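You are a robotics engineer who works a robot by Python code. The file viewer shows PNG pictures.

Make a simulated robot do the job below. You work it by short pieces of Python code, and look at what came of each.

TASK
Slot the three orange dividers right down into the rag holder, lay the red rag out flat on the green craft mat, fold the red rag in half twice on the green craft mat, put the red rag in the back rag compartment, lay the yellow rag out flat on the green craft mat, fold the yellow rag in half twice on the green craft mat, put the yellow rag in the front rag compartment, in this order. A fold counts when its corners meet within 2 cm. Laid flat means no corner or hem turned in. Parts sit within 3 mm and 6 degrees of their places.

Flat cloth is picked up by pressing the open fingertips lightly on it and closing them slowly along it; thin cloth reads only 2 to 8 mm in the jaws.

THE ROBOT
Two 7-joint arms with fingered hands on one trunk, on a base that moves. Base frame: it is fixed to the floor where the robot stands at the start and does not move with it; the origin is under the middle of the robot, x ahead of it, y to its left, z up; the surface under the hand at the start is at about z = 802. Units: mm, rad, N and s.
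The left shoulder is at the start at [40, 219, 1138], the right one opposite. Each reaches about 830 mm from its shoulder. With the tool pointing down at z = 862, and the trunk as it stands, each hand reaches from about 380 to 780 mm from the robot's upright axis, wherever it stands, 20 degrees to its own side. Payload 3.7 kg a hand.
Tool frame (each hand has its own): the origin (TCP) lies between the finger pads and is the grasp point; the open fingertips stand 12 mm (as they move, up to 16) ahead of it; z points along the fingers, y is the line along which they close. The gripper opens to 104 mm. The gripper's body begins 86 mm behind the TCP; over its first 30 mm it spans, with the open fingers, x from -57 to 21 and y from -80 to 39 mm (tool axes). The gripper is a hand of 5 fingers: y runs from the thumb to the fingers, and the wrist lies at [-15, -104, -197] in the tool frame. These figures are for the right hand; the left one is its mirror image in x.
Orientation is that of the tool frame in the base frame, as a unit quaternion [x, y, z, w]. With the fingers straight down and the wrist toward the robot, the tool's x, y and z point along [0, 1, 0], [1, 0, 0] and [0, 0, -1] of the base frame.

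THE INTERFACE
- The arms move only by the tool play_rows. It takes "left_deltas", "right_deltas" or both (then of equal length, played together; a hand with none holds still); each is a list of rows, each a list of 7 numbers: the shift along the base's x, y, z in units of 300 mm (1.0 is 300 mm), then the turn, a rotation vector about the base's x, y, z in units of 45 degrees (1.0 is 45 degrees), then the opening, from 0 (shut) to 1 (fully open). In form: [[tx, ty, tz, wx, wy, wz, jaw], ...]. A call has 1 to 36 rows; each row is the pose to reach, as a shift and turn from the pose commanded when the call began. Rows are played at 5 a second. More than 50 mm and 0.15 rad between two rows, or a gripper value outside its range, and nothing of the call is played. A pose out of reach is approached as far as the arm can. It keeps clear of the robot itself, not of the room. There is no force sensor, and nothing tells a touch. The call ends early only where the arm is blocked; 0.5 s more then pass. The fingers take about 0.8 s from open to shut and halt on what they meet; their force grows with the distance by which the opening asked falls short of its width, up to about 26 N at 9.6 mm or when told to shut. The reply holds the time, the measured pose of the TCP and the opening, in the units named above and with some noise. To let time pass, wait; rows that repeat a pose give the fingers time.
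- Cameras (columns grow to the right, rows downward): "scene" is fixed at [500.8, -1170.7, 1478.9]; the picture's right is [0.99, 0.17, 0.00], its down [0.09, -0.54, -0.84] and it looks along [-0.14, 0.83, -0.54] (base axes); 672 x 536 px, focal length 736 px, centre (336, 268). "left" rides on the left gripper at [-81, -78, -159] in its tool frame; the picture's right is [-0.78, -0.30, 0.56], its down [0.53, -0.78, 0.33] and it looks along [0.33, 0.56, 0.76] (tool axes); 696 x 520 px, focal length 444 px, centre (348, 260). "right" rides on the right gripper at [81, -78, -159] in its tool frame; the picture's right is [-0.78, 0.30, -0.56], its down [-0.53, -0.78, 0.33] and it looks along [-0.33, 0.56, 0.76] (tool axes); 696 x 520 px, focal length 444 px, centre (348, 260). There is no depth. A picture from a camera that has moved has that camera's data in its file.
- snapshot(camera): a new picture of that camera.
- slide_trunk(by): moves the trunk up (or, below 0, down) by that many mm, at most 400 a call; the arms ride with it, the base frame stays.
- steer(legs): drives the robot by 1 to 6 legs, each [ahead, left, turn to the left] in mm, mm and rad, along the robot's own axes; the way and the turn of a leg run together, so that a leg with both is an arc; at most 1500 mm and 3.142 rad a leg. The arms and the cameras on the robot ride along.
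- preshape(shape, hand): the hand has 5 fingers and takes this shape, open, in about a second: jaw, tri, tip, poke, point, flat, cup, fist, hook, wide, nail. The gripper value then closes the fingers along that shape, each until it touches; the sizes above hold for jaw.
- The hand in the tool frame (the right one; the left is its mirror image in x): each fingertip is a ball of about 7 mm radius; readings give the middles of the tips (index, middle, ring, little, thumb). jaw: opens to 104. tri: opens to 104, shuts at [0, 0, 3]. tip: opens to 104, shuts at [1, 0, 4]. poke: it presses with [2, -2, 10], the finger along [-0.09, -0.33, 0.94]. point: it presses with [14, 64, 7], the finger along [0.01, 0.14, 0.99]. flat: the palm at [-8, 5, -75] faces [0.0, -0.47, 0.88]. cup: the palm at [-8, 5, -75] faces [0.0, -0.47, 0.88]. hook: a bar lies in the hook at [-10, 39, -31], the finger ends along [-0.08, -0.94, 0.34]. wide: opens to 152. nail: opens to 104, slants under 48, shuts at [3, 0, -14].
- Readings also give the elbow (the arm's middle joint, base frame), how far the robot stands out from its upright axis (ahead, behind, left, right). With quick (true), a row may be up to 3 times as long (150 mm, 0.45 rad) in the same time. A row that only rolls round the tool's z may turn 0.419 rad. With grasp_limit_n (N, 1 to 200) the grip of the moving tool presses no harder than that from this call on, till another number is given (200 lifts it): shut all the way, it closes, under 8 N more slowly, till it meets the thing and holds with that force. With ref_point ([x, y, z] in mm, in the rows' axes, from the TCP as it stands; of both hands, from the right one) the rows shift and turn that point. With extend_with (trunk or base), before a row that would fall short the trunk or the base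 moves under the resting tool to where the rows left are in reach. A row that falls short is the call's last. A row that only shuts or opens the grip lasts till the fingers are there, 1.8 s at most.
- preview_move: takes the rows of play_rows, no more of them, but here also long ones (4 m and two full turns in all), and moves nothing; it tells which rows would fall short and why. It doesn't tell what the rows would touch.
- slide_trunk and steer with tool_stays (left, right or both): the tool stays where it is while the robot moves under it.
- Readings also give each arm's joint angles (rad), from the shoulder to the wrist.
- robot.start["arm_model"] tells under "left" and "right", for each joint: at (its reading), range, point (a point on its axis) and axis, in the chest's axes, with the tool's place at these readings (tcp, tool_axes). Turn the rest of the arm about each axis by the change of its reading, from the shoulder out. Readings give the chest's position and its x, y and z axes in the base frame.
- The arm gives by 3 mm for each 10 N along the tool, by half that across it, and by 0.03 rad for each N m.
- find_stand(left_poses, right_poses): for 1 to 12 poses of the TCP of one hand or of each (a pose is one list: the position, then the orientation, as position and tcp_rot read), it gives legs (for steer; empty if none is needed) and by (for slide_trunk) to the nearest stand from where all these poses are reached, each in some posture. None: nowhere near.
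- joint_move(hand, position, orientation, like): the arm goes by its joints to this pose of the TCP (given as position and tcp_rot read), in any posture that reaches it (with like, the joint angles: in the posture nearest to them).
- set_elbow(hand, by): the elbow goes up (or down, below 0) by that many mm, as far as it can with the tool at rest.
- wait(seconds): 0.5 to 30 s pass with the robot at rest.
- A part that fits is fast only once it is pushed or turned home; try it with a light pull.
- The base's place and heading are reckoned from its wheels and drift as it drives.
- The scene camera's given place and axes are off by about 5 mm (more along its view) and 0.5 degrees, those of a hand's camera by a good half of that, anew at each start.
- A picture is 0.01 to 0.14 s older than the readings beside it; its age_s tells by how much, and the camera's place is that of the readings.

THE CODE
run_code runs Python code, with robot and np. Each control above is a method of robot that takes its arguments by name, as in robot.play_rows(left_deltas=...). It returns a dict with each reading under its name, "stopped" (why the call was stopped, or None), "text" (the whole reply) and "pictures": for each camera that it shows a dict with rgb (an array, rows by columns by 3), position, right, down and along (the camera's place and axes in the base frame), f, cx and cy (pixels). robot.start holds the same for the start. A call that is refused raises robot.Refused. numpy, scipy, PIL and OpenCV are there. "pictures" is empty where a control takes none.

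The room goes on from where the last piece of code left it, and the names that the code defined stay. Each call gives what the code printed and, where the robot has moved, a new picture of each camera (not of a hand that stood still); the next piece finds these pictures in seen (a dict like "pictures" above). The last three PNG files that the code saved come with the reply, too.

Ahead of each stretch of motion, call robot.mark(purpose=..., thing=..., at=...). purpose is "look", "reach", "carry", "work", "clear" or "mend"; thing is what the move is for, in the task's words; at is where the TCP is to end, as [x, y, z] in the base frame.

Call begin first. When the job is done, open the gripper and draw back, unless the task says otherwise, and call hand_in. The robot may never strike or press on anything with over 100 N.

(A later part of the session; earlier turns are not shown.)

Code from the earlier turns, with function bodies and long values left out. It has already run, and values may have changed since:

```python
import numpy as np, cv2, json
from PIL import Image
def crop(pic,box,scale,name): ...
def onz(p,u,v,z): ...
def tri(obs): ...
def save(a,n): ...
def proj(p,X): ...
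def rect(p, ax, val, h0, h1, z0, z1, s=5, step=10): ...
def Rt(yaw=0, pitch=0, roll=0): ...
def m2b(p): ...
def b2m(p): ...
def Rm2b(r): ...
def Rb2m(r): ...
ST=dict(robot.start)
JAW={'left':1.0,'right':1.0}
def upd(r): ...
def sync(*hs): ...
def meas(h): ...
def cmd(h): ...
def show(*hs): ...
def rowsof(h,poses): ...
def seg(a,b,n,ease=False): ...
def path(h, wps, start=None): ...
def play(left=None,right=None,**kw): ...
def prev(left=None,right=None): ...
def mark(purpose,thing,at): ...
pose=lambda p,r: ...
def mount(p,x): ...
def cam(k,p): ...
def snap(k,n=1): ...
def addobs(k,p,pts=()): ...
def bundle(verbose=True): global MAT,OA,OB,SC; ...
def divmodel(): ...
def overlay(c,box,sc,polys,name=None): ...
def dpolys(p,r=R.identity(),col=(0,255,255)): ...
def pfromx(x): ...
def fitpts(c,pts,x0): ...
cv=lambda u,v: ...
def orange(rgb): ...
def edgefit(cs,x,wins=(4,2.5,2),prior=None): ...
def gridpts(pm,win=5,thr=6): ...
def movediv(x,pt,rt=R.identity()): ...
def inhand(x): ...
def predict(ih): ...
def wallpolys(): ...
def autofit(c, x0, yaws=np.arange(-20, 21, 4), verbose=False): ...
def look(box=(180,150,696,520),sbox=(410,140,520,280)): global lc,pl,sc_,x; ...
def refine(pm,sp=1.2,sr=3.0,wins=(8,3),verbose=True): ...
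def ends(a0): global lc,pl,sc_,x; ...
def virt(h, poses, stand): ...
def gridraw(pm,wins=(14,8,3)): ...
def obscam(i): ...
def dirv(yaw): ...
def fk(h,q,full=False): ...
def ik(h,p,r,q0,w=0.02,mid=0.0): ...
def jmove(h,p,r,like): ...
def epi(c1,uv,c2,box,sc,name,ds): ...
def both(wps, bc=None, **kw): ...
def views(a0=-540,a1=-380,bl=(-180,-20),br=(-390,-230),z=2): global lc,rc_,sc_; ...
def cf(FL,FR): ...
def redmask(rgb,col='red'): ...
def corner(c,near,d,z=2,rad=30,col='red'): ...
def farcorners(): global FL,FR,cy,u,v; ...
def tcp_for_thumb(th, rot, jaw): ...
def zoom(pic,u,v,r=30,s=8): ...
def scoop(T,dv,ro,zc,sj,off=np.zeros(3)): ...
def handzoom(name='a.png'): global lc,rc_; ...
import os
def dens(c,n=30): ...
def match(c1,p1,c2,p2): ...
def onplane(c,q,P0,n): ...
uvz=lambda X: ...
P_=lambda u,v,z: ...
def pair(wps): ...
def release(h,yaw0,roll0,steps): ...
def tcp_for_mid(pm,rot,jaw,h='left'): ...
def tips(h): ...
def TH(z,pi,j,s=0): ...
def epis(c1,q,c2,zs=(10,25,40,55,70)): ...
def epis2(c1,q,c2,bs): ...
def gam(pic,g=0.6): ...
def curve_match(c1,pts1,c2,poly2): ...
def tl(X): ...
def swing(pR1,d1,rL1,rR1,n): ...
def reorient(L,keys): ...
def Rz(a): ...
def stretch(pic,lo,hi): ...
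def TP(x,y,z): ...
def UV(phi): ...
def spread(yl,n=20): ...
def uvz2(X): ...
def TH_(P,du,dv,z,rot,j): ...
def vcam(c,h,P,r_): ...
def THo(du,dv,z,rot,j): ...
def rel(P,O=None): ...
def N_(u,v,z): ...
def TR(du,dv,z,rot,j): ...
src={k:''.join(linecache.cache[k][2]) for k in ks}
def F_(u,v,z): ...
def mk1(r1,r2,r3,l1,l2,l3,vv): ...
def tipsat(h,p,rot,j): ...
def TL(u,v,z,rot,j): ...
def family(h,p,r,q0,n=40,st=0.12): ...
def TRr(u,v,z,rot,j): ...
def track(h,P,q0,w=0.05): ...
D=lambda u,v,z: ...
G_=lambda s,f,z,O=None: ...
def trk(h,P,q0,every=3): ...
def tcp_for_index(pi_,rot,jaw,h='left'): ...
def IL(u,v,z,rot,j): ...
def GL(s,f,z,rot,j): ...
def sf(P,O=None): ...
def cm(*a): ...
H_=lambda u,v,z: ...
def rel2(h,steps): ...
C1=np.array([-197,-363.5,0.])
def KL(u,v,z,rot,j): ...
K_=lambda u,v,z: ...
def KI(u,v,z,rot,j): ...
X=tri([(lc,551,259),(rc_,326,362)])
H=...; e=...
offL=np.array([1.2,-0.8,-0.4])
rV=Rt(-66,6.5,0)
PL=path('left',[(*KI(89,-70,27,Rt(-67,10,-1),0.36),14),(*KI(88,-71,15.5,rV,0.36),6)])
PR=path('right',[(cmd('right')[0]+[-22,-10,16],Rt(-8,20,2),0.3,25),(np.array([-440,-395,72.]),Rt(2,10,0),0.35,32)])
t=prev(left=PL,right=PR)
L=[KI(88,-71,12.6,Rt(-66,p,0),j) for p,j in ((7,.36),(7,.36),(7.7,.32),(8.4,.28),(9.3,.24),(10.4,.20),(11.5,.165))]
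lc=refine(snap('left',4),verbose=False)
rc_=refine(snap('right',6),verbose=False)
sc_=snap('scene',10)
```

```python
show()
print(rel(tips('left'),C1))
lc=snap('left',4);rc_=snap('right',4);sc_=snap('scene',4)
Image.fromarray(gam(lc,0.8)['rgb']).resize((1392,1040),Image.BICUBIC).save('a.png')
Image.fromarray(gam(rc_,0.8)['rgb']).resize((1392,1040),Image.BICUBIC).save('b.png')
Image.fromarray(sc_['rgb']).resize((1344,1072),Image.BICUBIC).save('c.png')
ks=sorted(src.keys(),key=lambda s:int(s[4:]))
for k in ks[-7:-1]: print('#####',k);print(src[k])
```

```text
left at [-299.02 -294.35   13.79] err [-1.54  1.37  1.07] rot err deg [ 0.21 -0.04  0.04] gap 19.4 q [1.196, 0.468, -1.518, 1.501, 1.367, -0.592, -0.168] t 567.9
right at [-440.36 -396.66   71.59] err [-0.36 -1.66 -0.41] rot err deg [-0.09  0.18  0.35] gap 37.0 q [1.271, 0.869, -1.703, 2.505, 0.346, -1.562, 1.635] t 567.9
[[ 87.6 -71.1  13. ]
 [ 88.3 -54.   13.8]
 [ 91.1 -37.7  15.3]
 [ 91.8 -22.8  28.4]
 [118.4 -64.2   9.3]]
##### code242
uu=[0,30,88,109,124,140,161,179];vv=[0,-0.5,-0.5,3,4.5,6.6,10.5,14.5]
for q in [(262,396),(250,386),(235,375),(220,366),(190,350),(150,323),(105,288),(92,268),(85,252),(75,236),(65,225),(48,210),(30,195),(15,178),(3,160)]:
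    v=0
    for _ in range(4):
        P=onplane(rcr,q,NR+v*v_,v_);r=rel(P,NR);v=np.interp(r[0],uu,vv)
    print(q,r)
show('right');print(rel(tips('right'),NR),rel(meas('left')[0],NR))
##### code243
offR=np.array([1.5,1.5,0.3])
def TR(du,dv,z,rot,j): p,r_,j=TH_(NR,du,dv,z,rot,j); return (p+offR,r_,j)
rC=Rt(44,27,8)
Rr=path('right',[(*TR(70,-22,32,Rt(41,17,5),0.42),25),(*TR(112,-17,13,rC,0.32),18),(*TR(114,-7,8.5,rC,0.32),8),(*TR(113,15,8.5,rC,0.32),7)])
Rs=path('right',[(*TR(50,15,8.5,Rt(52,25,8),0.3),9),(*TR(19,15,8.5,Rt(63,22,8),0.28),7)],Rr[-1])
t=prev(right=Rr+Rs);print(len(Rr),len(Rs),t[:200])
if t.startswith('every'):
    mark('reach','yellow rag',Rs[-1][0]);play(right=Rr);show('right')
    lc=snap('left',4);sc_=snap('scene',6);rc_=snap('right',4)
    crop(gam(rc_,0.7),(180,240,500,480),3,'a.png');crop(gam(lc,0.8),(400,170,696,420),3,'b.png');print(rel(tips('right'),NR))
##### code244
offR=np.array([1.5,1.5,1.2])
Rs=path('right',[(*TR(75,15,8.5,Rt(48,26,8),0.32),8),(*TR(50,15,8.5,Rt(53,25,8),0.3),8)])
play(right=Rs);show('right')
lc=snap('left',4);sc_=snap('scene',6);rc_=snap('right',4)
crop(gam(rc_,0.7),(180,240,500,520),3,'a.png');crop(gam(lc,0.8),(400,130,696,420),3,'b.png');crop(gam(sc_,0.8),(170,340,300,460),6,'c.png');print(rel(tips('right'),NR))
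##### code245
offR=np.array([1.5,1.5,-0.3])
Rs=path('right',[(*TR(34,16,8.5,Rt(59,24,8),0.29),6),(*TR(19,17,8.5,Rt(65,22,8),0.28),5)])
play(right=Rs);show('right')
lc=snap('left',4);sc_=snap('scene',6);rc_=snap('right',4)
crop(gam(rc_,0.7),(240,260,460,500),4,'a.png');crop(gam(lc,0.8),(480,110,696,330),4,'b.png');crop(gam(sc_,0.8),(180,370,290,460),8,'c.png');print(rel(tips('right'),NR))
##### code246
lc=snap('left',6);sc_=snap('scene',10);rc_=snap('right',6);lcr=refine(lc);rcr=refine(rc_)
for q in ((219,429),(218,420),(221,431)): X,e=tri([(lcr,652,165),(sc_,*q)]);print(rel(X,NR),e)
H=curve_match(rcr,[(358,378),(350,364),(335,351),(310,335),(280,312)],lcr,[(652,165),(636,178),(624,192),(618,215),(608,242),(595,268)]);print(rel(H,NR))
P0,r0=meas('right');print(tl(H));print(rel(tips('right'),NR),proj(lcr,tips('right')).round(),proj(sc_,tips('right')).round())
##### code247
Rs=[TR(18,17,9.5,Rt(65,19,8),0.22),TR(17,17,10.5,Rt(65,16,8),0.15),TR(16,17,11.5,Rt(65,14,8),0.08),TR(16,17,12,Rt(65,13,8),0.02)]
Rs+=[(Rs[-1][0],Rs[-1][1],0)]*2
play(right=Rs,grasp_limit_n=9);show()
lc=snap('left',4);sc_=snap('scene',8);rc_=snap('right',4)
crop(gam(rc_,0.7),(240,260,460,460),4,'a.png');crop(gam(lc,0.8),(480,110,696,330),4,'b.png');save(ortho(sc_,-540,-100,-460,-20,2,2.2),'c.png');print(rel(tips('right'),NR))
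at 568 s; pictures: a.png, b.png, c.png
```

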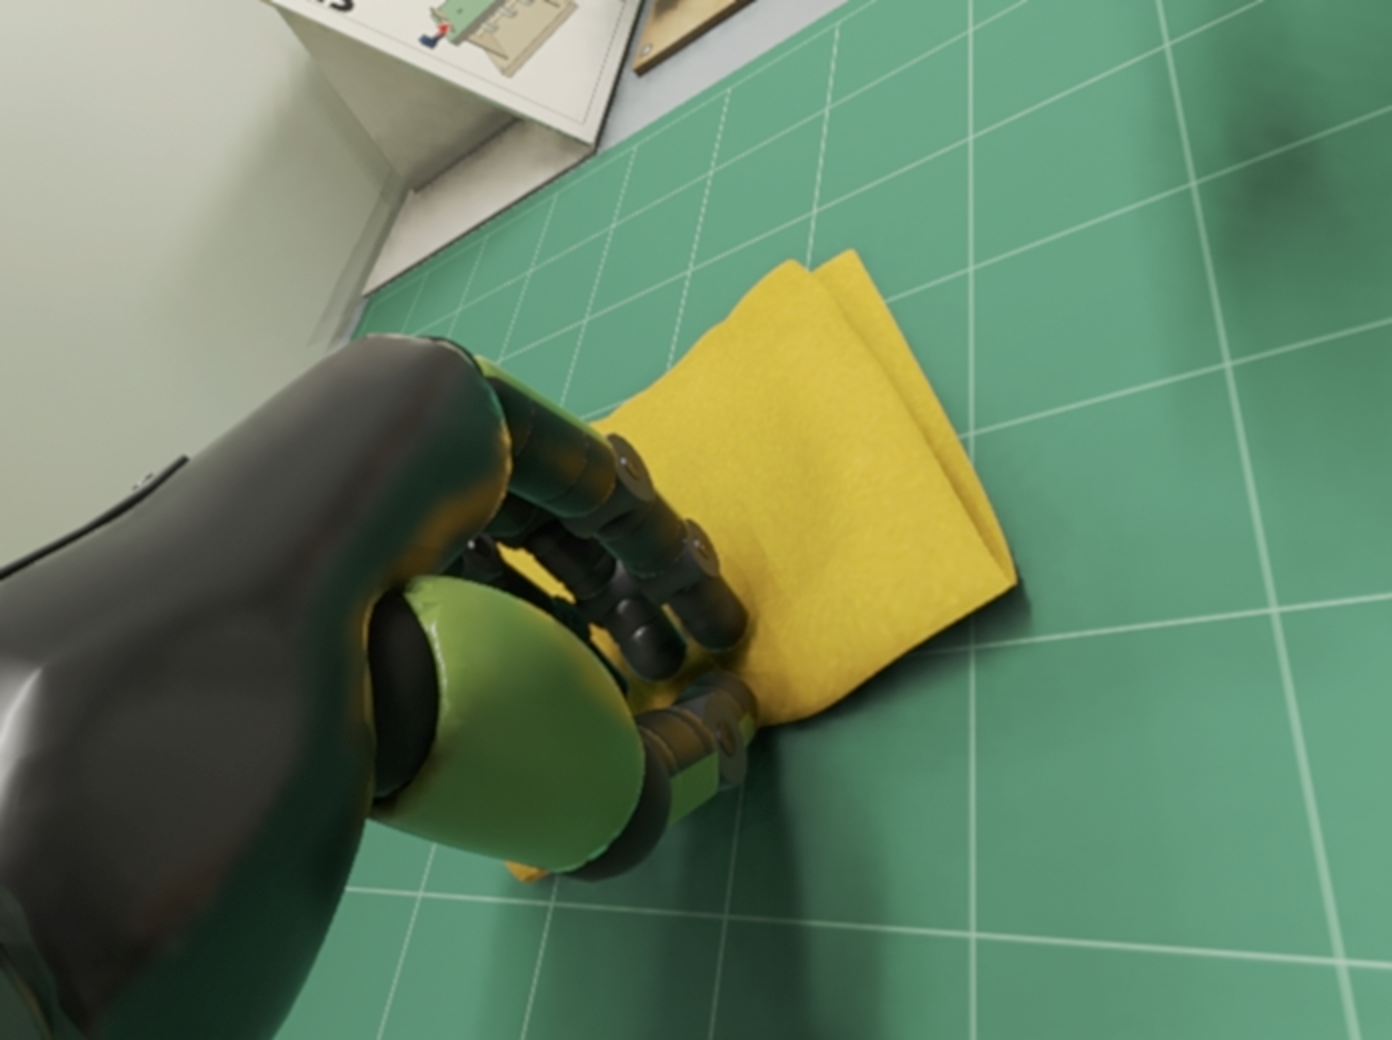

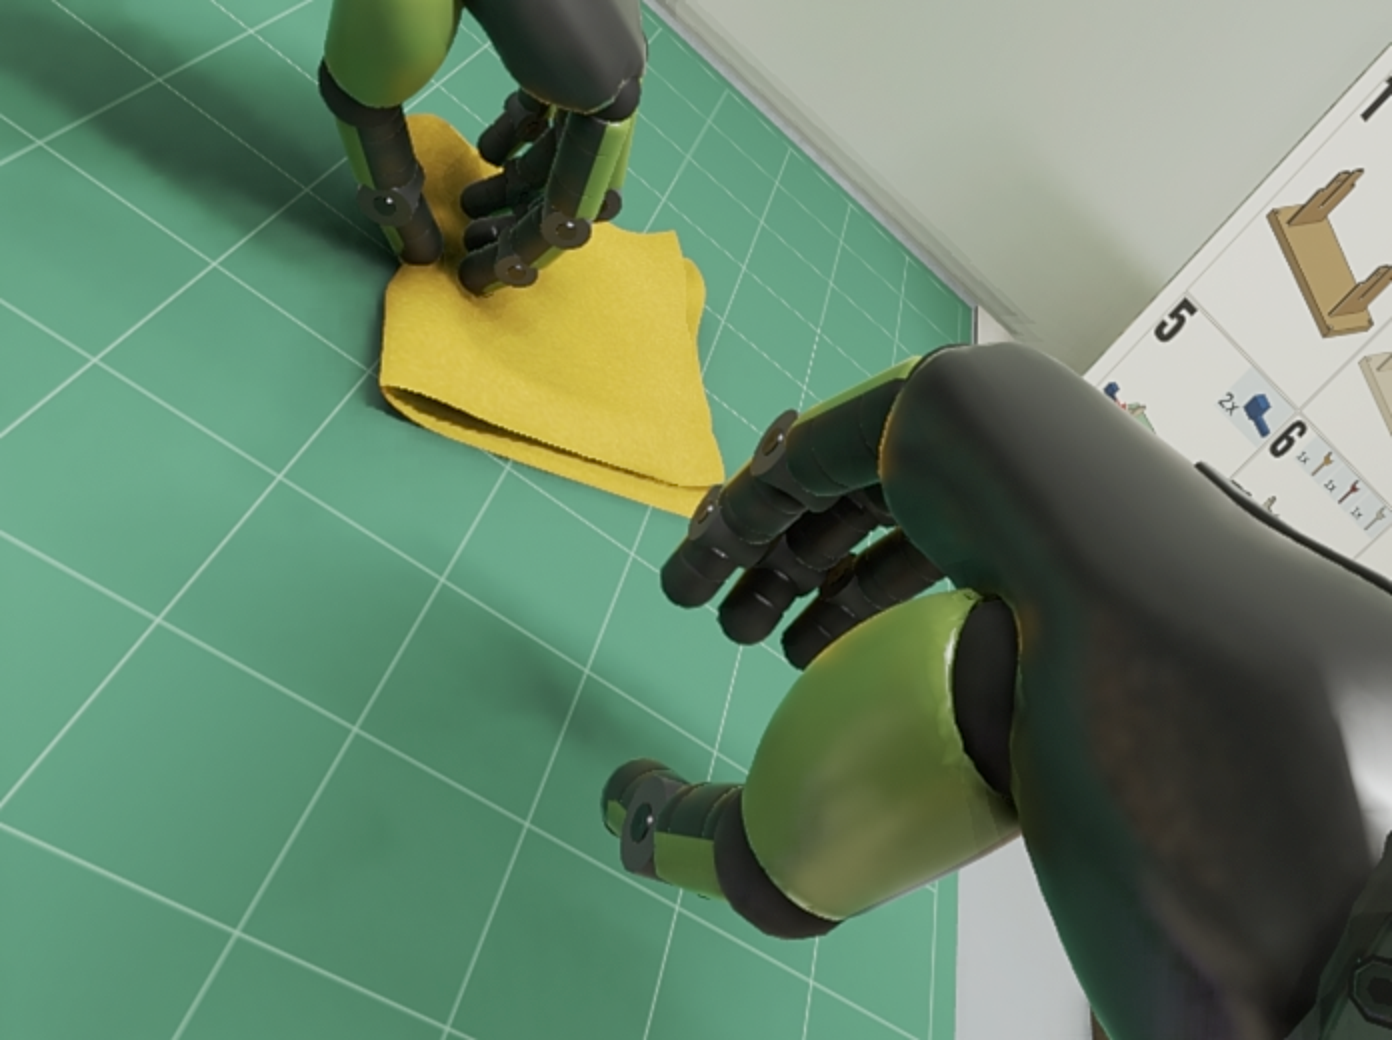

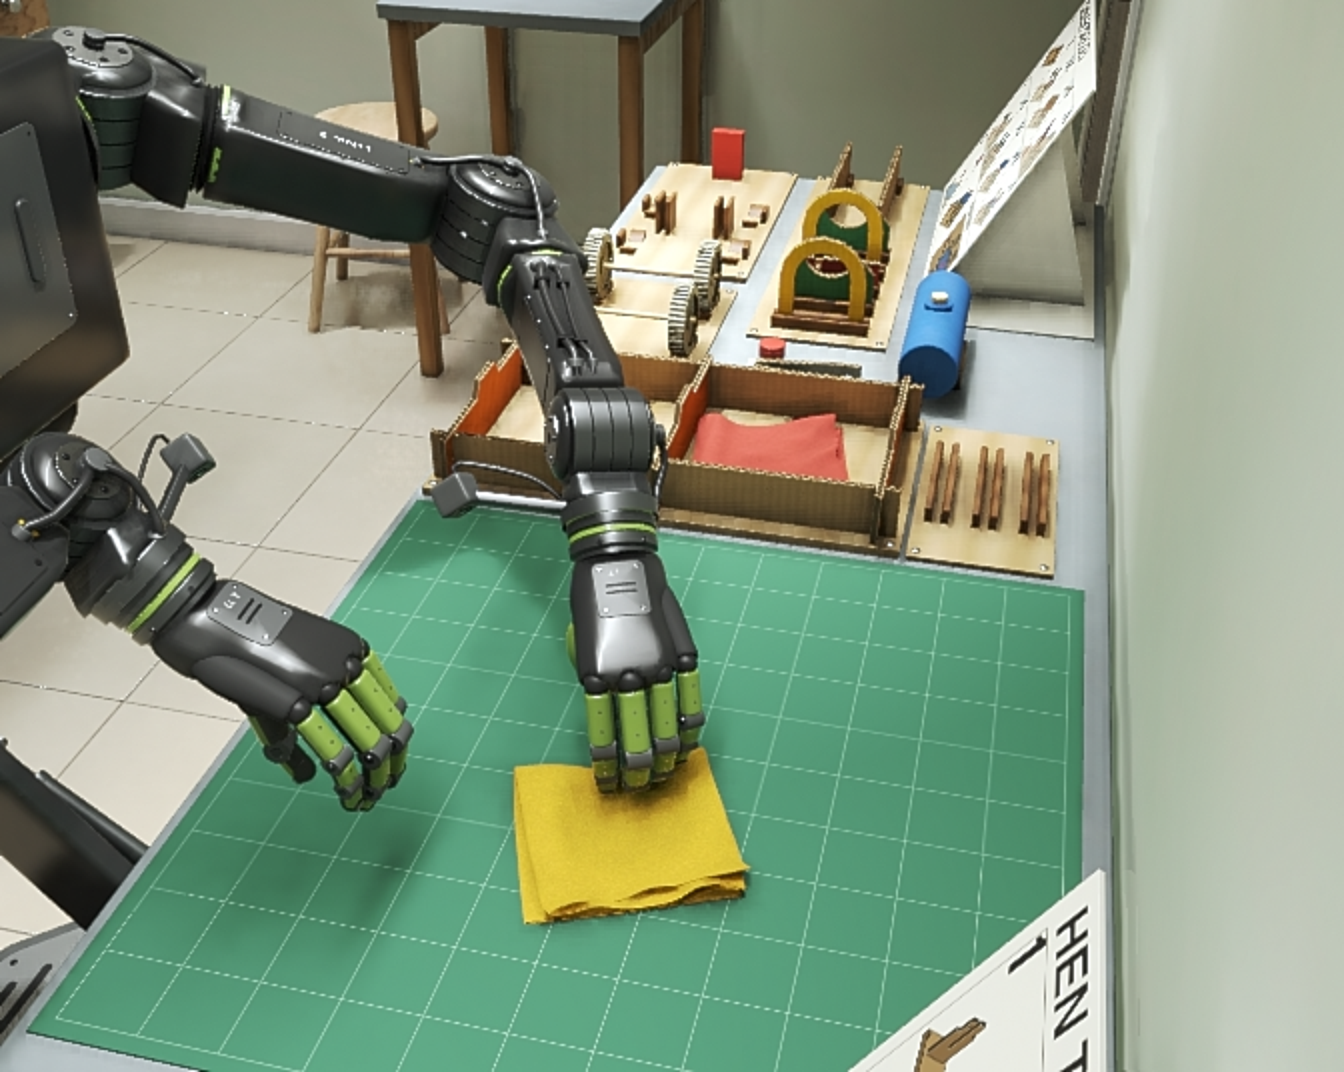

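```python
for k in range(120,130):
    print('#####',k);print(src['code%d'%k])
crop(gam(rc_,0.7),(170,40,370,270),5,'a.png');crop(gam(lc,0.7),(240,260,520,450),4,'b.png');crop(gam(sc_,0.8),(245,360,385,470),8,'c.png')
print(ks[-3:])
```

```text
##### 120
A_=tri([(lc,548.5,239.5),(rc_,299.3,391.3),(sc_,378.7,329)]);T_=tri([(lc,560.5,251.5),(rc_,289.5,404.5)]);B_=tri([(lc,571.5,246.5),(rc_,298.7,414.5),(sc_,378.5,336)])
print(A_,T_,B_,[round(np.linalg.norm(x[0]-y[0]),1) for x,y in ((A_,T_),(A_,B_),(T_,B_))])
crop(sc_,(375,385,515,536),6,'a.png')
save(ortho(sc_,-200,30,-520,-230,10,3.3,20),'b.png')
for yw,pi in ((73,22),(65,22),(58,22),(73,12)):
    ro=Rt(yw,pi,0); E=np.array([-333,-257,0.]); n=dirv(73)
    PL=path('left',[(tcp_for_thumb(E-20*n+[0,0,45],ro,0.35),ro,0.35,40),(tcp_for_thumb(E-16*n+[0,0,8],ro,0.35),ro,0.35,40),(tcp_for_thumb(E+14*n+[0,0,8],ro,0.),ro,0.,40)])
    PR=path('right',[(np.array([-215,-260,130]),Rt(45,5,0),0.4,45),(np.array([-170,-420,170]),Rt(10,5,0),0.4,45)])
    PL=[(*cmd('left'),0.35)]*4+PL; k=max(len(PL),len(PR))
    print(yw,pi,prev(left=PL+[PL[-1]]*(k-len(PL)),right=PR+[PR[-1]]*(k-len(PR)))[:300].split('\n')[0])
##### 121
E=np.array([-333,-257,0.]); yl=70; n=dirv(73); rl=Rt(yl,22,0)
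PR=path('right',[(np.array([-220,-230,120]),Rt(55,8,6),0.4,40),(np.array([-195,-430,160]),Rt(12,8,0),0.4,40)])
PL=[(cmd('left')[0]+[-4,-3,5],cmd('left')[1],0.35),(cmd('left')[0]+[-8,-10,10],cmd('left')[1],0.35)]
PL+=seg(PL[-1],(tcp_for_thumb(E-22*n+[0,0,42],rl,0.35),rl,0.35),8,True)
k=max(len(PL),len(PR));t=prev(left=PL+[PL[-1]]*(k-len(PL)),right=PR+[PR[-1]]*(k-len(PR)));print(len(PL),len(PR),t[:200])
if t.startswith('every'):
    mark('reach','red rag',PL[-1][0]); play(left=PL,right=PR); show()
    lc0,rc0,sc0=lc,rc_,sc_
    lc=refine(snap('left',4),verbose=False);rc_=refine(snap('right',4),verbose=False);sc_=snap('scene',4)
##### 122
crop(lc,(380,270,570,430),5,'a.png')
print(tri([(lc,545,315),(sc0,329.6,381)]))
for z in (10,14,18,22): print(z,onz(lc,545,315,z),onz(lc,402,401,z),onz(sc0,247.5,347.5,z),onz(sc0,329.6,381,z),onz(sc0,288,364,z))
##### 123
E=np.array([-332.5,-260.5,0.]); n=dirv(73); rl=Rt(72,14,0); off=np.array([2,-1,0.2])
S=[(tcp_for_thumb(E+s*n+[0,0,z],rl,j)+off,rl,j) for s,z,j in ((-17,18,0.35),(-15,8,0.33),(-9,8,0.29),(-4,8,0.24),(1,8,0.18),(5,8.3,0.13),(9,9,0.08),(12,9.5,0.03),(13,10,0),(13,10.5,0),(13,11,0))]
PL=seg((*cmd('left'),0.35),S[0],2)+S[1:]
t=prev(left=PL);print(t[:100])
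mark('reach','red rag',PL[-1][0]); play(left=PL,grasp_limit_n=9); show('left'); print(ST['left_fingertips'])
lc=snap('left',4); crop(lc,(300,200,600,420),3.5,'a.png')
##### 124
lc=refine(snap('left',8),verbose=False); sc_=snap('scene',8)
A=np.hstack([zoom(lc,425,155,30,10),zoom(lc,490,275,37,600/74)[:600,:600]]);B=np.hstack([zoom(lc,340,335,50,6),zoom(lc,265,435,30,10)])
os.remove('t.png');save(np.vstack([A,B]),'a.png')
crop(sc_,(240,320,380,400),8,'b.png')
print(onz(lc,414,139,8),onz(lc,430,137,3))
##### 125
p0=cmd('left')[0]
W=[(p0+4*n+[0,0,16],Rt(72,13,0),0,8),(p0+28*n+[0,0,70],Rt(66,10,0),0,18),(p0+70*n+[0,0,135],Rt(50,6,0),0,22),(np.array([-300,-100,185]),Rt(25,2,0),0,28)]
PL=path('left',W);t=prev(left=PL);print(len(PL),t[:200])
if t.startswith('every'):
    mark('carry','red rag',[-256,138,40]); play(left=PL); show('left'); print(ST['left_fingertips'])
    lc=snap('left',4); sc_=snap('scene',6); u,v=proj(sc_,meas('left')[0]); crop(sc_,(int(u)-70,int(v)-30,int(u)+70,int(v)+100),7,'a.png')
##### 126
W=[(np.array([-262,-30,222]),Rt(14,4,0),0,35),(np.array([-175,95,222]),Rt(3,8,0),0,38),(np.array([-138,135,205]),Rt(0,10,0),0,25),(np.array([-140,138,172]),Rt(0,12,0),0,17),(np.array([-160,138,146]),Rt(0,14,0),0,17),(np.array([-205,138,120]),Rt(0,16,0),0,18)]
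PL=path('left',W);t=prev(left=PL);print(len(PL),t[:200])
if t.startswith('every'):
    mark('carry','red rag',[-300,138,48]); play(left=PL); show('left')
    lc=snap('left',4); sc_=snap('scene',6); crop(sc_,(320,130,490,290),6,'a.png')
##### 127
W=[(np.array([-245,137,100]),Rt(0,16,0),0,16),(np.array([-275,137,80]),Rt(0,13,0),0,13),(np.array([-296,137,58]),Rt(0,9,0),0,11)]
PL=path('left',W);t=prev(left=PL);print(len(PL),t[:200])
if t.startswith('every'):
    mark('carry','red rag',[-300,138,48]); play(left=PL); show('left')
    lc=snap('left',4); sc_=snap('scene',6); crop(sc_,(310,130,480,290),6,'a.png')
##### 128
lc=snap('left',8); sc_=snap('scene',8)
crop(lc,(370,160,520,310),6.5,'a.png')
print('bottom corner',onz(lc,426,177,10),'top corner',onz(lc,408,200,13))
print('scene bottom hem',onz(sc_,422,213,10),onz(sc_,424.5,239,10),'top hem',onz(sc_,405,208.5,14),onz(sc_,419,239,14))
print(tri([(lc,503,270),(sc_,367,224)]),tri([(lc,450,230),(sc_,376,214)]))
save(ortho(lc,-360,-150,30,240,11,4,20),'b.png')
##### 129
PL=path('left',[(np.array([-303,134,47]),Rt(3,6,0),0,7)])
p,r_=PL[-1][:2]; th=p+r_.apply([0,-8,2.5])
for da,dz,pi,j in ((-1,0,6,0.12),(-3,2,6,0.25),(-5,8,6,0.35),(-5,22,6,0.4),(0,40,4,0.4)):
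    ro=Rt(3,pi,0); PL.append((tcp_for_thumb(th+[da,0,dz],ro,j),ro,j))
t=prev(left=PL);print(len(PL),t[:100])
mark('clear','red rag',PL[-1][0]); play(left=PL); show('left')
lc=snap('left',6); sc_=snap('scene',6); crop(sc_,(320,170,470,270),7,'a.png');save(ortho(lc,-360,-150,30,240,11,4,20),'b.png')
['code246', 'code247', 'code248']
at 568 s; pictures: a.png, b.png, c.png
```

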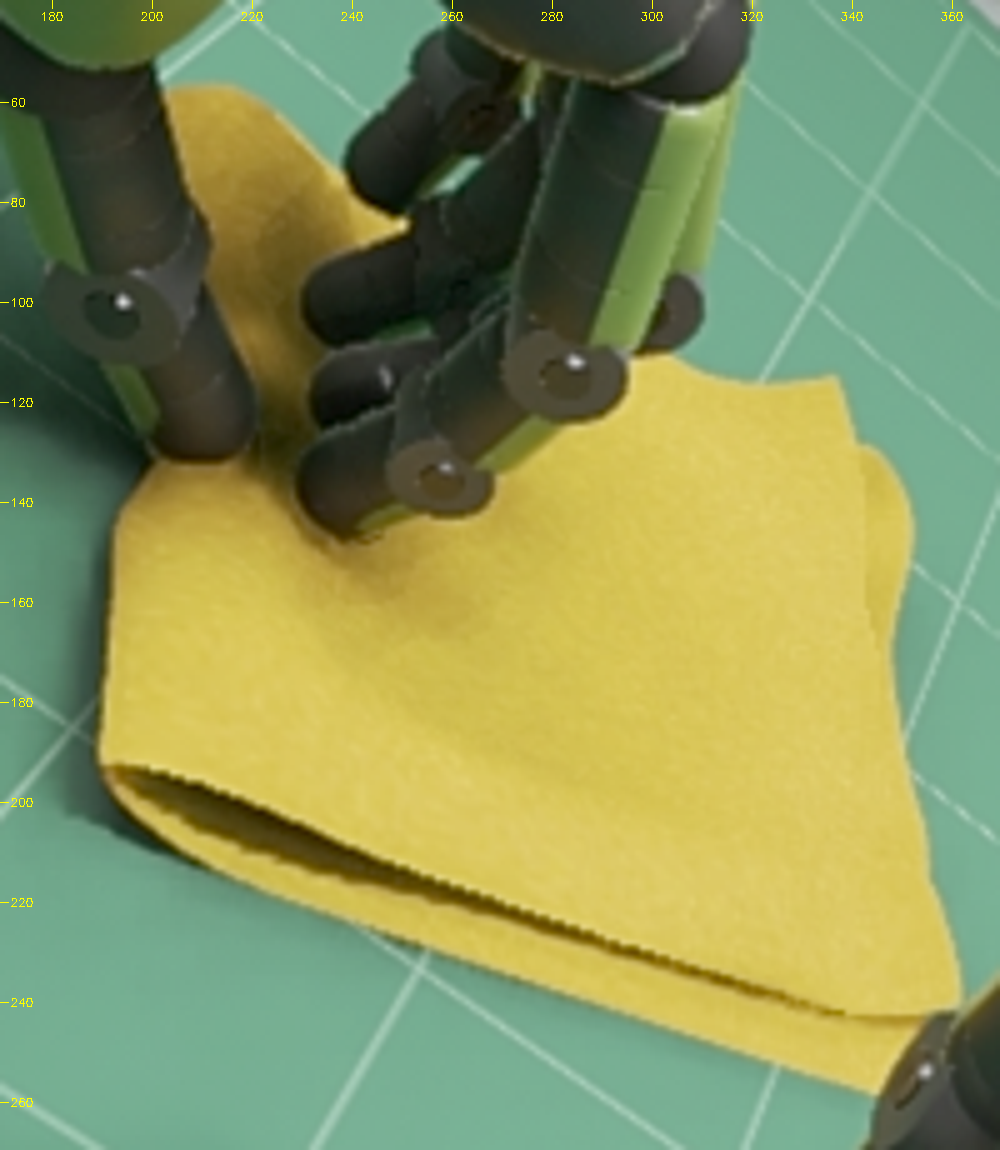

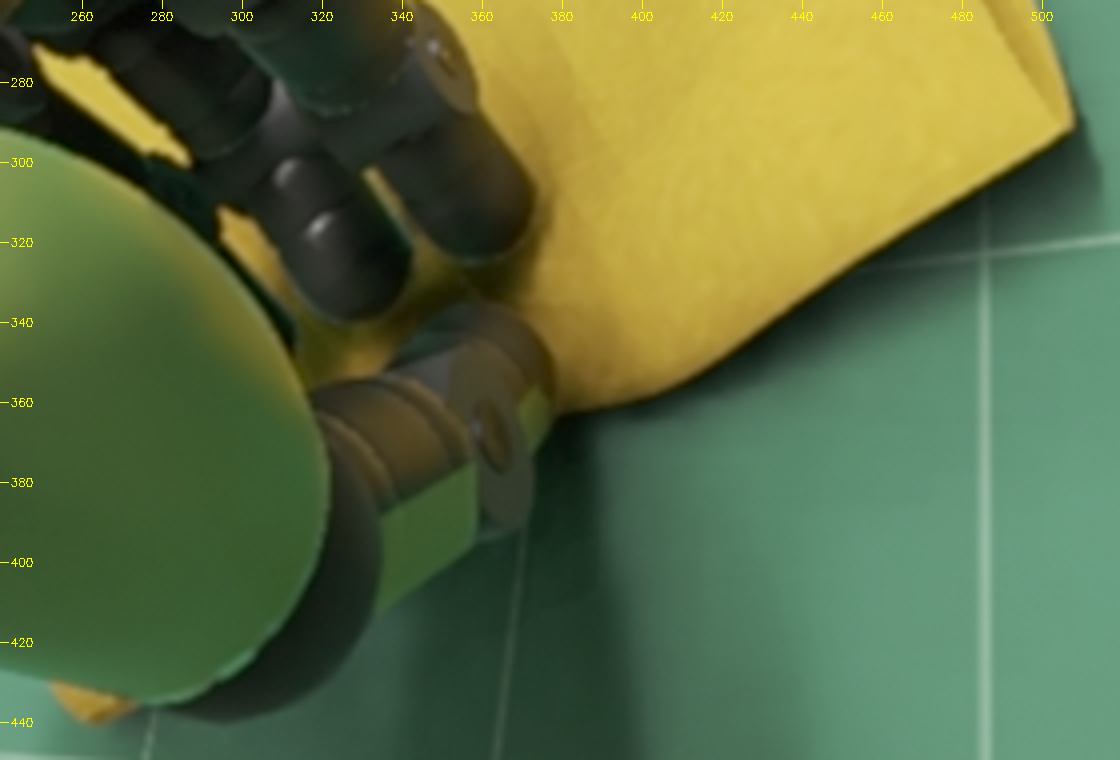

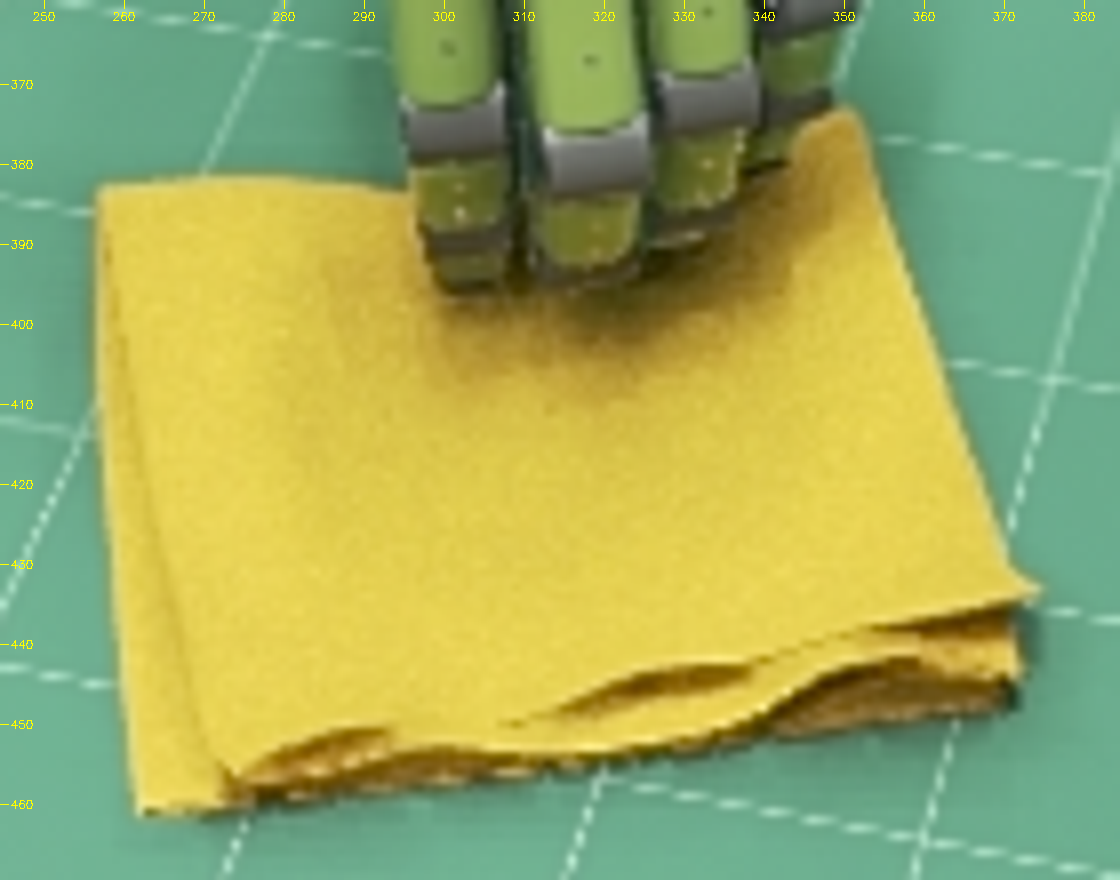

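```python
for k in range(139,144):
    print('#####',k);print(src['code%d'%k])
lc=snap('left',10);rc_=snap('right',10);sc_=snap('scene',16)
lcr=refine(lc);rcr=refine(rc_)
A=np.hstack([zoom(gam(lc,1.3),410,145,30,10),zoom(gam(rc_,1.3),335,130,30,10)]);B=np.hstack([zoom(gam(sc_,0.9),365,440,20,15),zoom(gam(sc_,0.9),272,450,20,15)])
os.remove('t.png');save(np.vstack([A,B]),'a.png')
```

```text
##### 139
PL=[(tcp_for_mid(F1+[da,db,dz],ro,j)+off,ro,j) for da,db,dz,j in ((0.5,-1,0,0.365),(1.5,-2,0,0.33),(3,-3,0,0.295),(5,-4,0.5,0.295),(8,-5,9,0.295),(8,-6,25,0.33),(2,-10,45,0.38),(-4,-14,62,0.4))]
mark('mend','red rag',PL[-1][0]); play(left=PL); show('left')
lc=snap('left',8); sc_=snap('scene',10); crop(sc_,(320,170,470,270),7,'a.png');save(ortho(lc,-360,-150,30,240,8,4,20),'b.png')
A=np.hstack([zoom(lc,355,355,35,10),zoom(sc_,417,214,14,25)]);os.remove('t.png');save(A,'c.png')
##### 140
yw=-22; dv=dirv(yw); T0=np.array([-265,196,0.]); off=np.array([1,-0.3,-0.6])
##### 141
p=meas('left')[0]; r_=cmd('left')[1]
W=[(p+[1,-1,4],None,0,5,2),(p+[8,-4,11],Rt(-20,8,0),0,6),(p+[22,-9,13],Rt(-18,0,0),0,6)]
mark('mend','red rag',W[-1][0]); play(left=path('left',W)); show('left');print(tips('left'),ST['left_fingertips'])
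lc=snap('left',6); sc_=snap('scene',6); crop(sc_,(320,170,470,270),7,'a.png');save(ortho(lc,-360,-150,30,240,8,4,20),'b.png')
##### 142
W=[(np.array([-222,176,29]),Rt(-12,-3,0),0,6),(np.array([-213,174,21]),Rt(-8,-5,0),0,6)]
mark('mend','red rag',W[-1][0]); play(left=path('left',W)); show('left');print(tips('left'),ST['left_fingertips'])
lc=snap('left',6); sc_=snap('scene',6); crop(sc_,(320,170,470,270),7,'a.png');save(ortho(lc,-360,-150,30,240,8,4,20),'b.png')
##### 143
p=cmd('left')[0]
W=[(p+[0,0,1],Rt(-8,-1,0),0.1,10),(p+[0,0,3],Rt(-8,3,0),0.2,10),(p+[-2,-1,14],Rt(-6,5,0),0.25,20),(p+[-18,-8,58],Rt(0,3,0),0.4,22)]
mark('clear','red rag',W[-1][0]); play(left=path('left',W)); show('left')
lc=snap('left',8); sc_=snap('scene',10); crop(sc_,(320,170,470,270),7,'a.png');save(ortho(lc,-360,-150,30,240,8,4,20),'b.png')
A=np.hstack([zoom(lc,355,355,35,10),zoom(sc_,417,214,14,25)]);os.remove('t.png');save(A,'c.png')
refine n 176 med 0.05 [ 2.    0.8  -0.95  1.87 -0.56  0.54]
refine n 256 med 0.09 [ 1.25  0.23 -1.05  1.04  0.59 -1.2 ]
at 568 s; pictures: a.png
```

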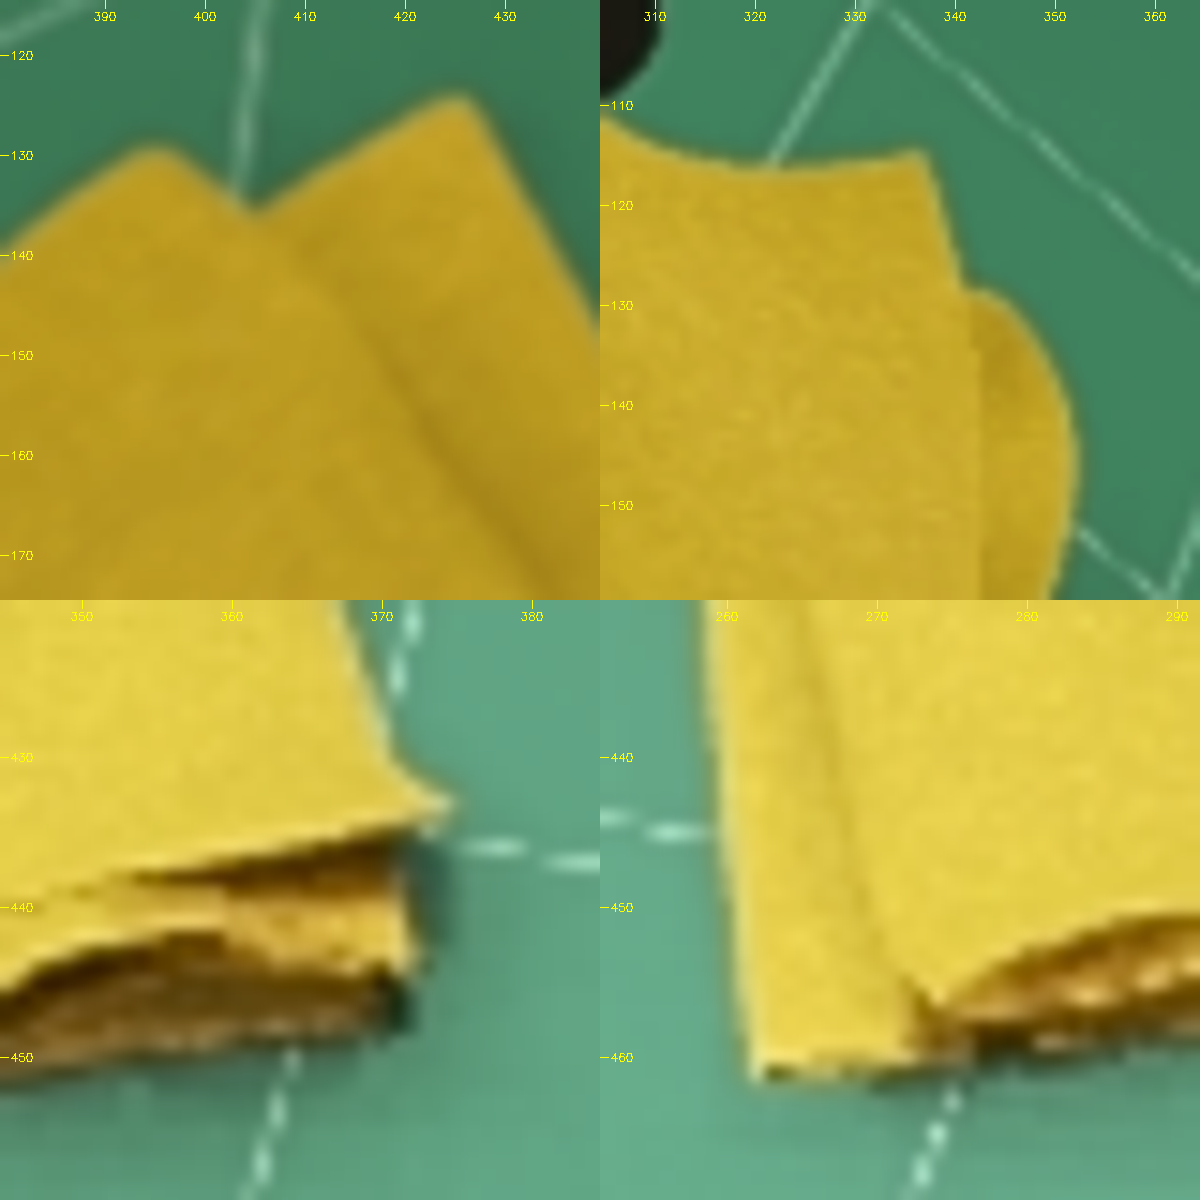

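```python
c4,e=tri([(rcr,336.8,114.3),(sc_,375.2,433)]);print('c4',rel(c4,C1),e)
c3,e=tri([(rcr,341,128.5),(sc_,372.5,444)]);print('c3?',rel(c3,C1),e)
c1=onz(sc_,371.8,448.2,1.2);print('c1',rel(np.r_[c1[:2],1.2],C1))
for z in (5,7,9): print('c3 z',z,rel(np.r_[onz(sc_,372.5,444,z)[:2],z],C1),proj(rcr,np.r_[onz(sc_,372.5,444,z)[:2],z]))
print('d41',np.linalg.norm(c4-np.r_[c1[:2],1.2]))
print('near top',[rel(x,C1) if i==0 else x for i,x in enumerate(tri([(lcr,395,129),(sc_,274,457),(rcr,362,242)]))])
print('near bot',[rel(x,C1) if i==0 else x for i,x in enumerate(tri([(lcr,425.5,123.5),(sc_,262,461.5)]))])
print('near fold',[rel(x,C1) if i==0 else x for i,x in enumerate(tri([(lcr,508,291),(sc_,256.7,382.7),(rcr,189.7,192.5)]))])
H,e=cm(lcr,[(508,291),(480,306.5),(455,321),(435,336),(420,348),(405,357),(392,361)],rcr,[(189.7,192.5),(190.5,175),(191.5,160),(192.5,146),(196,138),(200,133)]);print(rel(H,C1),e)
H,e=cm(lcr,[(508,291),(480,306.5),(455,321),(435,336),(420,348),(405,357),(392,361)],sc_,[(256.7,382.7),(265,382),(275,381.5),(285,382.3),(295,383.3),(305,385)]);print(rel(H,C1),e)
```

```text
c4 [ 0.9  7.8 13.6] [0.1, 0.1]
c3? [-8.7  2.7  5.7] [0.3, 0.3]
c1 [-11.5   1.1   1.2]
c3 z 5 [-8.4  2.5  5. ] [340.25 129.34]
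c3 z 7 [-10.3   2.    7. ] [343.26 129.07]
c3 z 9 [-12.1   1.5   9. ] [346.28 128.8 ]
d41 18.790005999378458
near top [array([ -11.8, -118.9,    8.7]), [0.7, 0.2, 0.8]]
near bot [array([  -9.2, -133.5,    1.3]), [0.2, 0.2]]
near fold [array([ 119.7, -127.5,   11.4]), [0.5, 0.5, 0.2]]
[[ 119.8 -127.9   11.6]
 [ 120.2 -116.9   12. ]
 [ 120.5 -106.4   12.3]
 [ 119.8  -96.1    9.1]
 [ 118.8  -87.2    5.3]
 [ 117.3  -78.9    2.8]
 [ 115.8  -72.6    2.4]] ['0.4', '0.0', '0.0', '0.0', '0.0', '0.0', '0.0']
[[ 119.9 -127.5   11.4]
 [ 119.6 -116.7   11.2]
 [ 119.4 -105.9   10.6]
 [ 119.5  -96.     8.5]
 [ 119.4  -87.7    6.3]
 [ 118.6  -79.9    4.8]
 [ 116.9  -73.6    4.2]] ['1.0', '0.0', '0.2', '0.2', '0.2', '0.2', '0.2']
at 568 s; pictures: none, as the robot has not moved
```

```python
print(ST['left_fingertips'],ST['right_fingertips'],JAW)
yw=-39;hd=dirv(yw);E=K_(120,-101,0)
def SC(st,zt,si,zi,roll=0):
    # thumb at st along the heading, index at si; pitch and jaw follow
    sp=np.hypot(si-st,zi-zt);j=max(0,(sp-15)/104)
    pi=np.degrees(np.arctan2(zi-zt,si-st)+np.arctan2(1.2,sp));ro=Rt(yw,pi,roll)
    return (tcp_for_thumb(E+st*hd+[0,0,zt],ro,j)+offL,ro,j)
p0,r0=cmd('left')
P1=path('left',[(p0+[0,0,13],r0,0.165,7)])
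P1+=seg(P1[-1],SC(-19,21,30,31),5,True)+[SC(-18,14,30,26),SC(-17,8.3,30,22)]
print(prev(left=P1)[:300])
trk('left',P1,ST['left_joint angles'],1)
pe=SC(10,8,30,11.5)[0]
W=[(pe+5*hd+[0,0,16],Rt(yw,14,0),0,8),(pe+28*hd+[0,0,70],Rt(yw,10,0),0,18),(pe+75*hd+[0,0,140],Rt(yw+3,6,0),0,22),(np.array([-290,-250,215]),Rt(-20,4,0),0,30),(np.array([-330,0,240]),Rt(10,6,0),0,40),(np.array([-345,175,225]),Rt(27,10,0),0,35),(np.array([-400,160,130]),Rt(27,14,0),0,25),(np.array([-485,112,45]),Rt(27,8,0),0,25)]
PC=path('left',W,P1[-1]);print(len(PC));print(prev(left=(P1+PC)[::2])[:300])
trk('left',P1+PC,ST['left_joint angles'],3)
```

```text
[[-6.1, 16.6, 4.1], [11.0, 16.0, 3.2], [27.4, 13.6, 1.2], [42.3, 15.5, -11.7], [0.9, -14.3, 1.7]] [[5.6, 24.9, 4.1], [-11.3, 25.7, 4.2], [-28.5, 26.1, 0.4], [-42.5, 27.5, -12.1], [-0.2, -26.5, 1.7]] {'left': 0.165, 'right': 0.35}
every row is in reach
left fingertips at the last pose, as now bent (base frame): [[317.0, -463.0, 822.0], [329.0, -451.0, 822.0], [339.0, -438.0, 823.0], [348.0, -425.0, 836.0], [307.0, -446.0, 819.0]]
   0 [ 1.2   0.46 -1.52  1.49  1.37 -0.6  -0.17] 0.0 [-500.   83.  236.]
   1 [ 1.21  0.46 -1.51  1.5   1.38 -0.61 -0.16] 0.0 [-499.   84.  239.]
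   2 [ 1.19  0.48 -1.5   1.57  1.2  -0.62  0.05] 0.0 [-503.   88.  234.]
   3 [ 1.13  0.49 -1.44  1.66  0.95 -0.69  0.3 ] 0.0 [-511.   91.  219.]
   4 [ 1.06  0.48 -1.38  1.74  0.73 -0.8   0.52] 0.0 [-519.   90.  202.]
   5 [ 1.    0.47 -1.35  1.81  0.57 -0.91  0.68] 0.0 [-526.   86.  188.]
   6 [ 0.97  0.46 -1.33  1.85  0.47 -0.98  0.78] 0.0 [-529.   82.  179.]
   7 [ 0.93  0.47 -1.33  1.85  0.4  -0.94  0.8 ] 0.0 [-537.   86.  170.]
   8 [ 0.9   0.48 -1.32  1.86  0.34 -0.9   0.82] 0.0 [-544.   89.  163.]
40
left hand would fall short: row 25 (row 25: joint 4 at its end (1 is at the shoulder); short by 12.0 mm and 0.0 rad; another posture of the arm reaches the last pose; with extend_with the robot looks for a place from which the rows are in reach)
left fingertips at the last pose, as now bent (base fr
   0 [ 1.2   0.46 -1.52  1.49  1.37 -0.6  -0.17] 0.0 [-500.   83.  236.]
   3 [ 1.13  0.49 -1.44  1.66  0.95 -0.69  0.3 ] 0.0 [-511.   91.  219.]
   6 [ 0.97  0.46 -1.33  1.85  0.47 -0.98  0.78] 0.0 [-529.   82.  179.]
   9 [ 0.92  0.46 -1.32  1.83  0.38 -0.92  0.8 ] 0.0 [-537.   83.  168.]
   12 [ 1.02  0.39 -1.32  1.76  0.52 -0.98  0.75] 0.0 [-516.   64.  187.]
   15 [ 1.13  0.33 -1.29  1.71  0.68 -1.08  0.69] 0.0 [-495.   45.  216.]
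   18 [ 1.27  0.21 -1.24  1.54  0.81 -1.18  0.65] 0.0 [-473.    6.  253.]
   21 [ 1.34  0.26 -1.19  1.61  0.85 -1.34  0.74] 0.0 [-470.   23.  277.]
   24 [ 1.39  0.39 -1.13  1.78  0.89 -1.53  0.88] 0.0 [-478.   64.  294.]
   27 [ 1.36  0.66 -1.06  1.99  0.9  -1.64  1.01] 0.0 [-515.  140.  296.]
   30 [ 1.33  0.93 -0.98  2.11  0.94 -1.68  1.07] 0.0 [-573.  205.  303.]
   33 [ 1.27  1.17 -0.93  2.13  0.95 -1.6   1.07] 0.0 [-638.  248.  311.]
   36 [ 1.2   1.39 -0.93  2.09  0.93 -1.46  1.06] 0.0 [-699.  271.  325.]
   39 [ 1.09  1.54 -1.01  2.19  0.82 -1.29  1.21] 0.0 [-745.  279.  338.]
   42 [ 0.96  1.64 -1.16  2.33  0.56 -1.17  1.46] 0.0 [-770.  280.  348.]
   45 [ 0.87  1.66 -1.27  2.44  0.41 -1.19  1.62] 0.0 [-775.  280.  350.]
   48 [ 0.77  1.64 -1.38  2.51  0.24 -1.23  1.78] 0.2 [-770.  281.  344.]
at 568 s; pictures: scene
```

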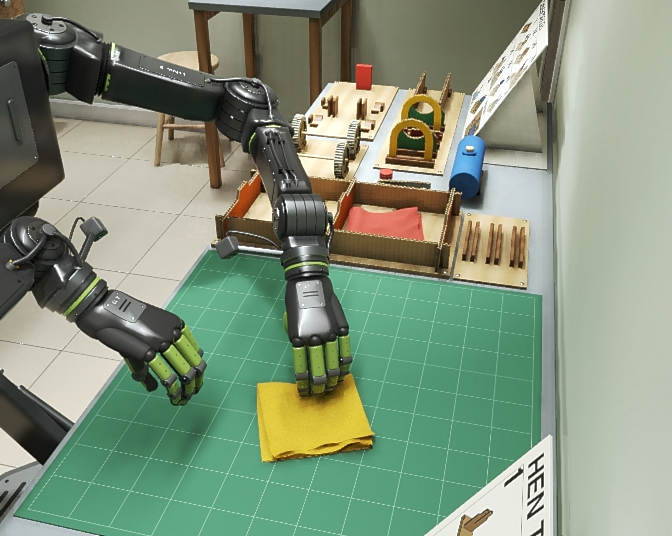

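```python
P1=path('left',[(p0+[0,0,13],r0,0.165,7)])
P1+=seg(P1[-1],SC(-19,20,30,29),5,True)+[SC(-18,13,30,24),SC(-17,8.6,30,21)]
mark('reach','yellow rag',P1[-1][0]);play(left=P1,grasp_limit_n=9);show('left');print(rel(tips('left'),C1),b2m(ST['left_elbow']) if 'left_elbow' in ST else [k for k in ST])
lc=snap('left',6);rc_=snap('right',6);sc_=snap('scene',8)
crop(gam(rc_,0.7),(130,40,380,280),4,'a.png');crop(gam(lc,0.7),(240,200,520,450),4,'b.png');crop(gam(sc_,0.8),(230,340,390,470),7,'c.png')
```

```text
left at [-333.96 -297.84   17.09] err [-1.84  1.77 -0.43] rot err deg [ 0.23  0.37 -0.02] gap 33.2 q [0.986, 0.497, -1.407, 1.866, 0.386, -0.897, 0.88] t 571.1
[[  91.3  -92.8   19.9]
 [  99.3  -77.9   20.1]
 [ 107.7  -63.6   22.6]
 [ 114.7  -50.7   36. ]
 [ 136.3 -109.4    7.9]] [-535.92   91.53  183.99]
Traceback (most recent call last):
  File "code342", line 4, in <module>
    lc=snap('left',6);rc_=snap('right',6);sc_=snap('scene',8)
                                              ~~~~^^^^^^^^^^^
  File "code11", line 13, in snap
    def snap(k,n=1): return cam(k,avgsnap(k,n))
                            ~~~^^^^^^^^^^^^^^^^
  File "code11", line 11, in cam
    if k=='scene': q=dict(SC);q['rgb']=p['rgb'];return q
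                     ~~~~^^^^
TypeError: 'function' object is not iterable
at 571 s; pictures: scene, left
```

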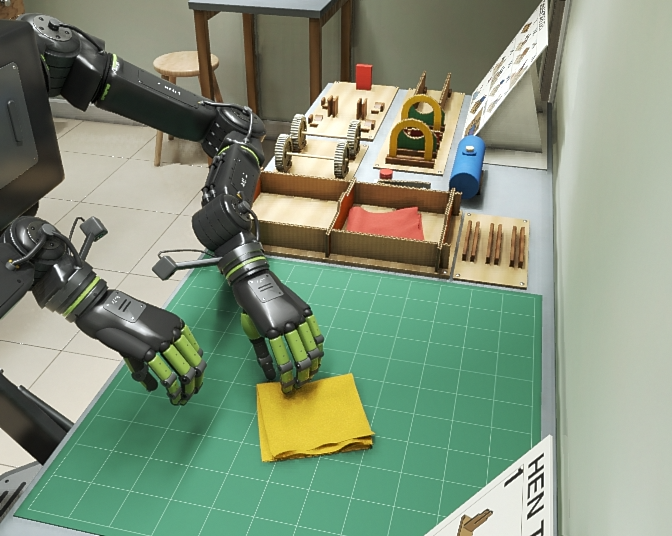

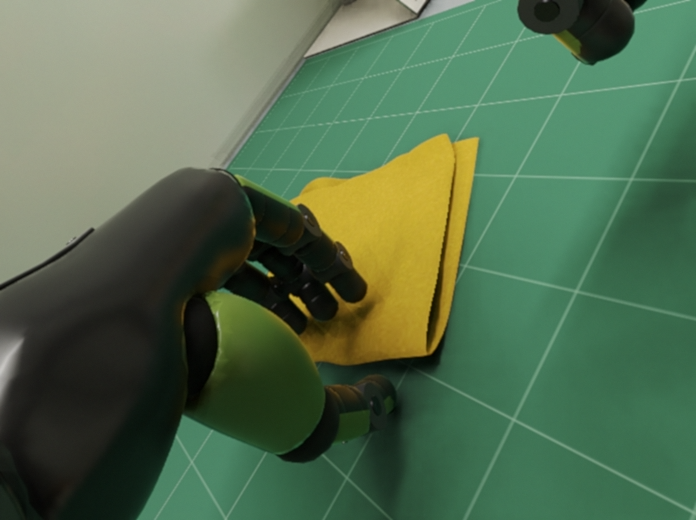

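```python
SCP=SC;SC=dict(sc_)
sc_=snap('scene',8)
crop(gam(rc_,0.7),(130,40,380,280),4,'a.png');crop(gam(lc,0.7),(280,240,480,430),5.5,'b.png');crop(gam(sc_,0.8),(230,340,390,470),7,'c.png')
lcr=refine(lc);rcr=refine(rc_)
```

```text
refine n 220 med 0.07 [ 1.34  0.43  0.9   1.2   0.07 -1.48]
refine n 237 med 0.07 [ 1.38  0.29 -1.29  0.88  0.58 -1.34]
at 571 s; pictures: a.png, b.png, c.png
```

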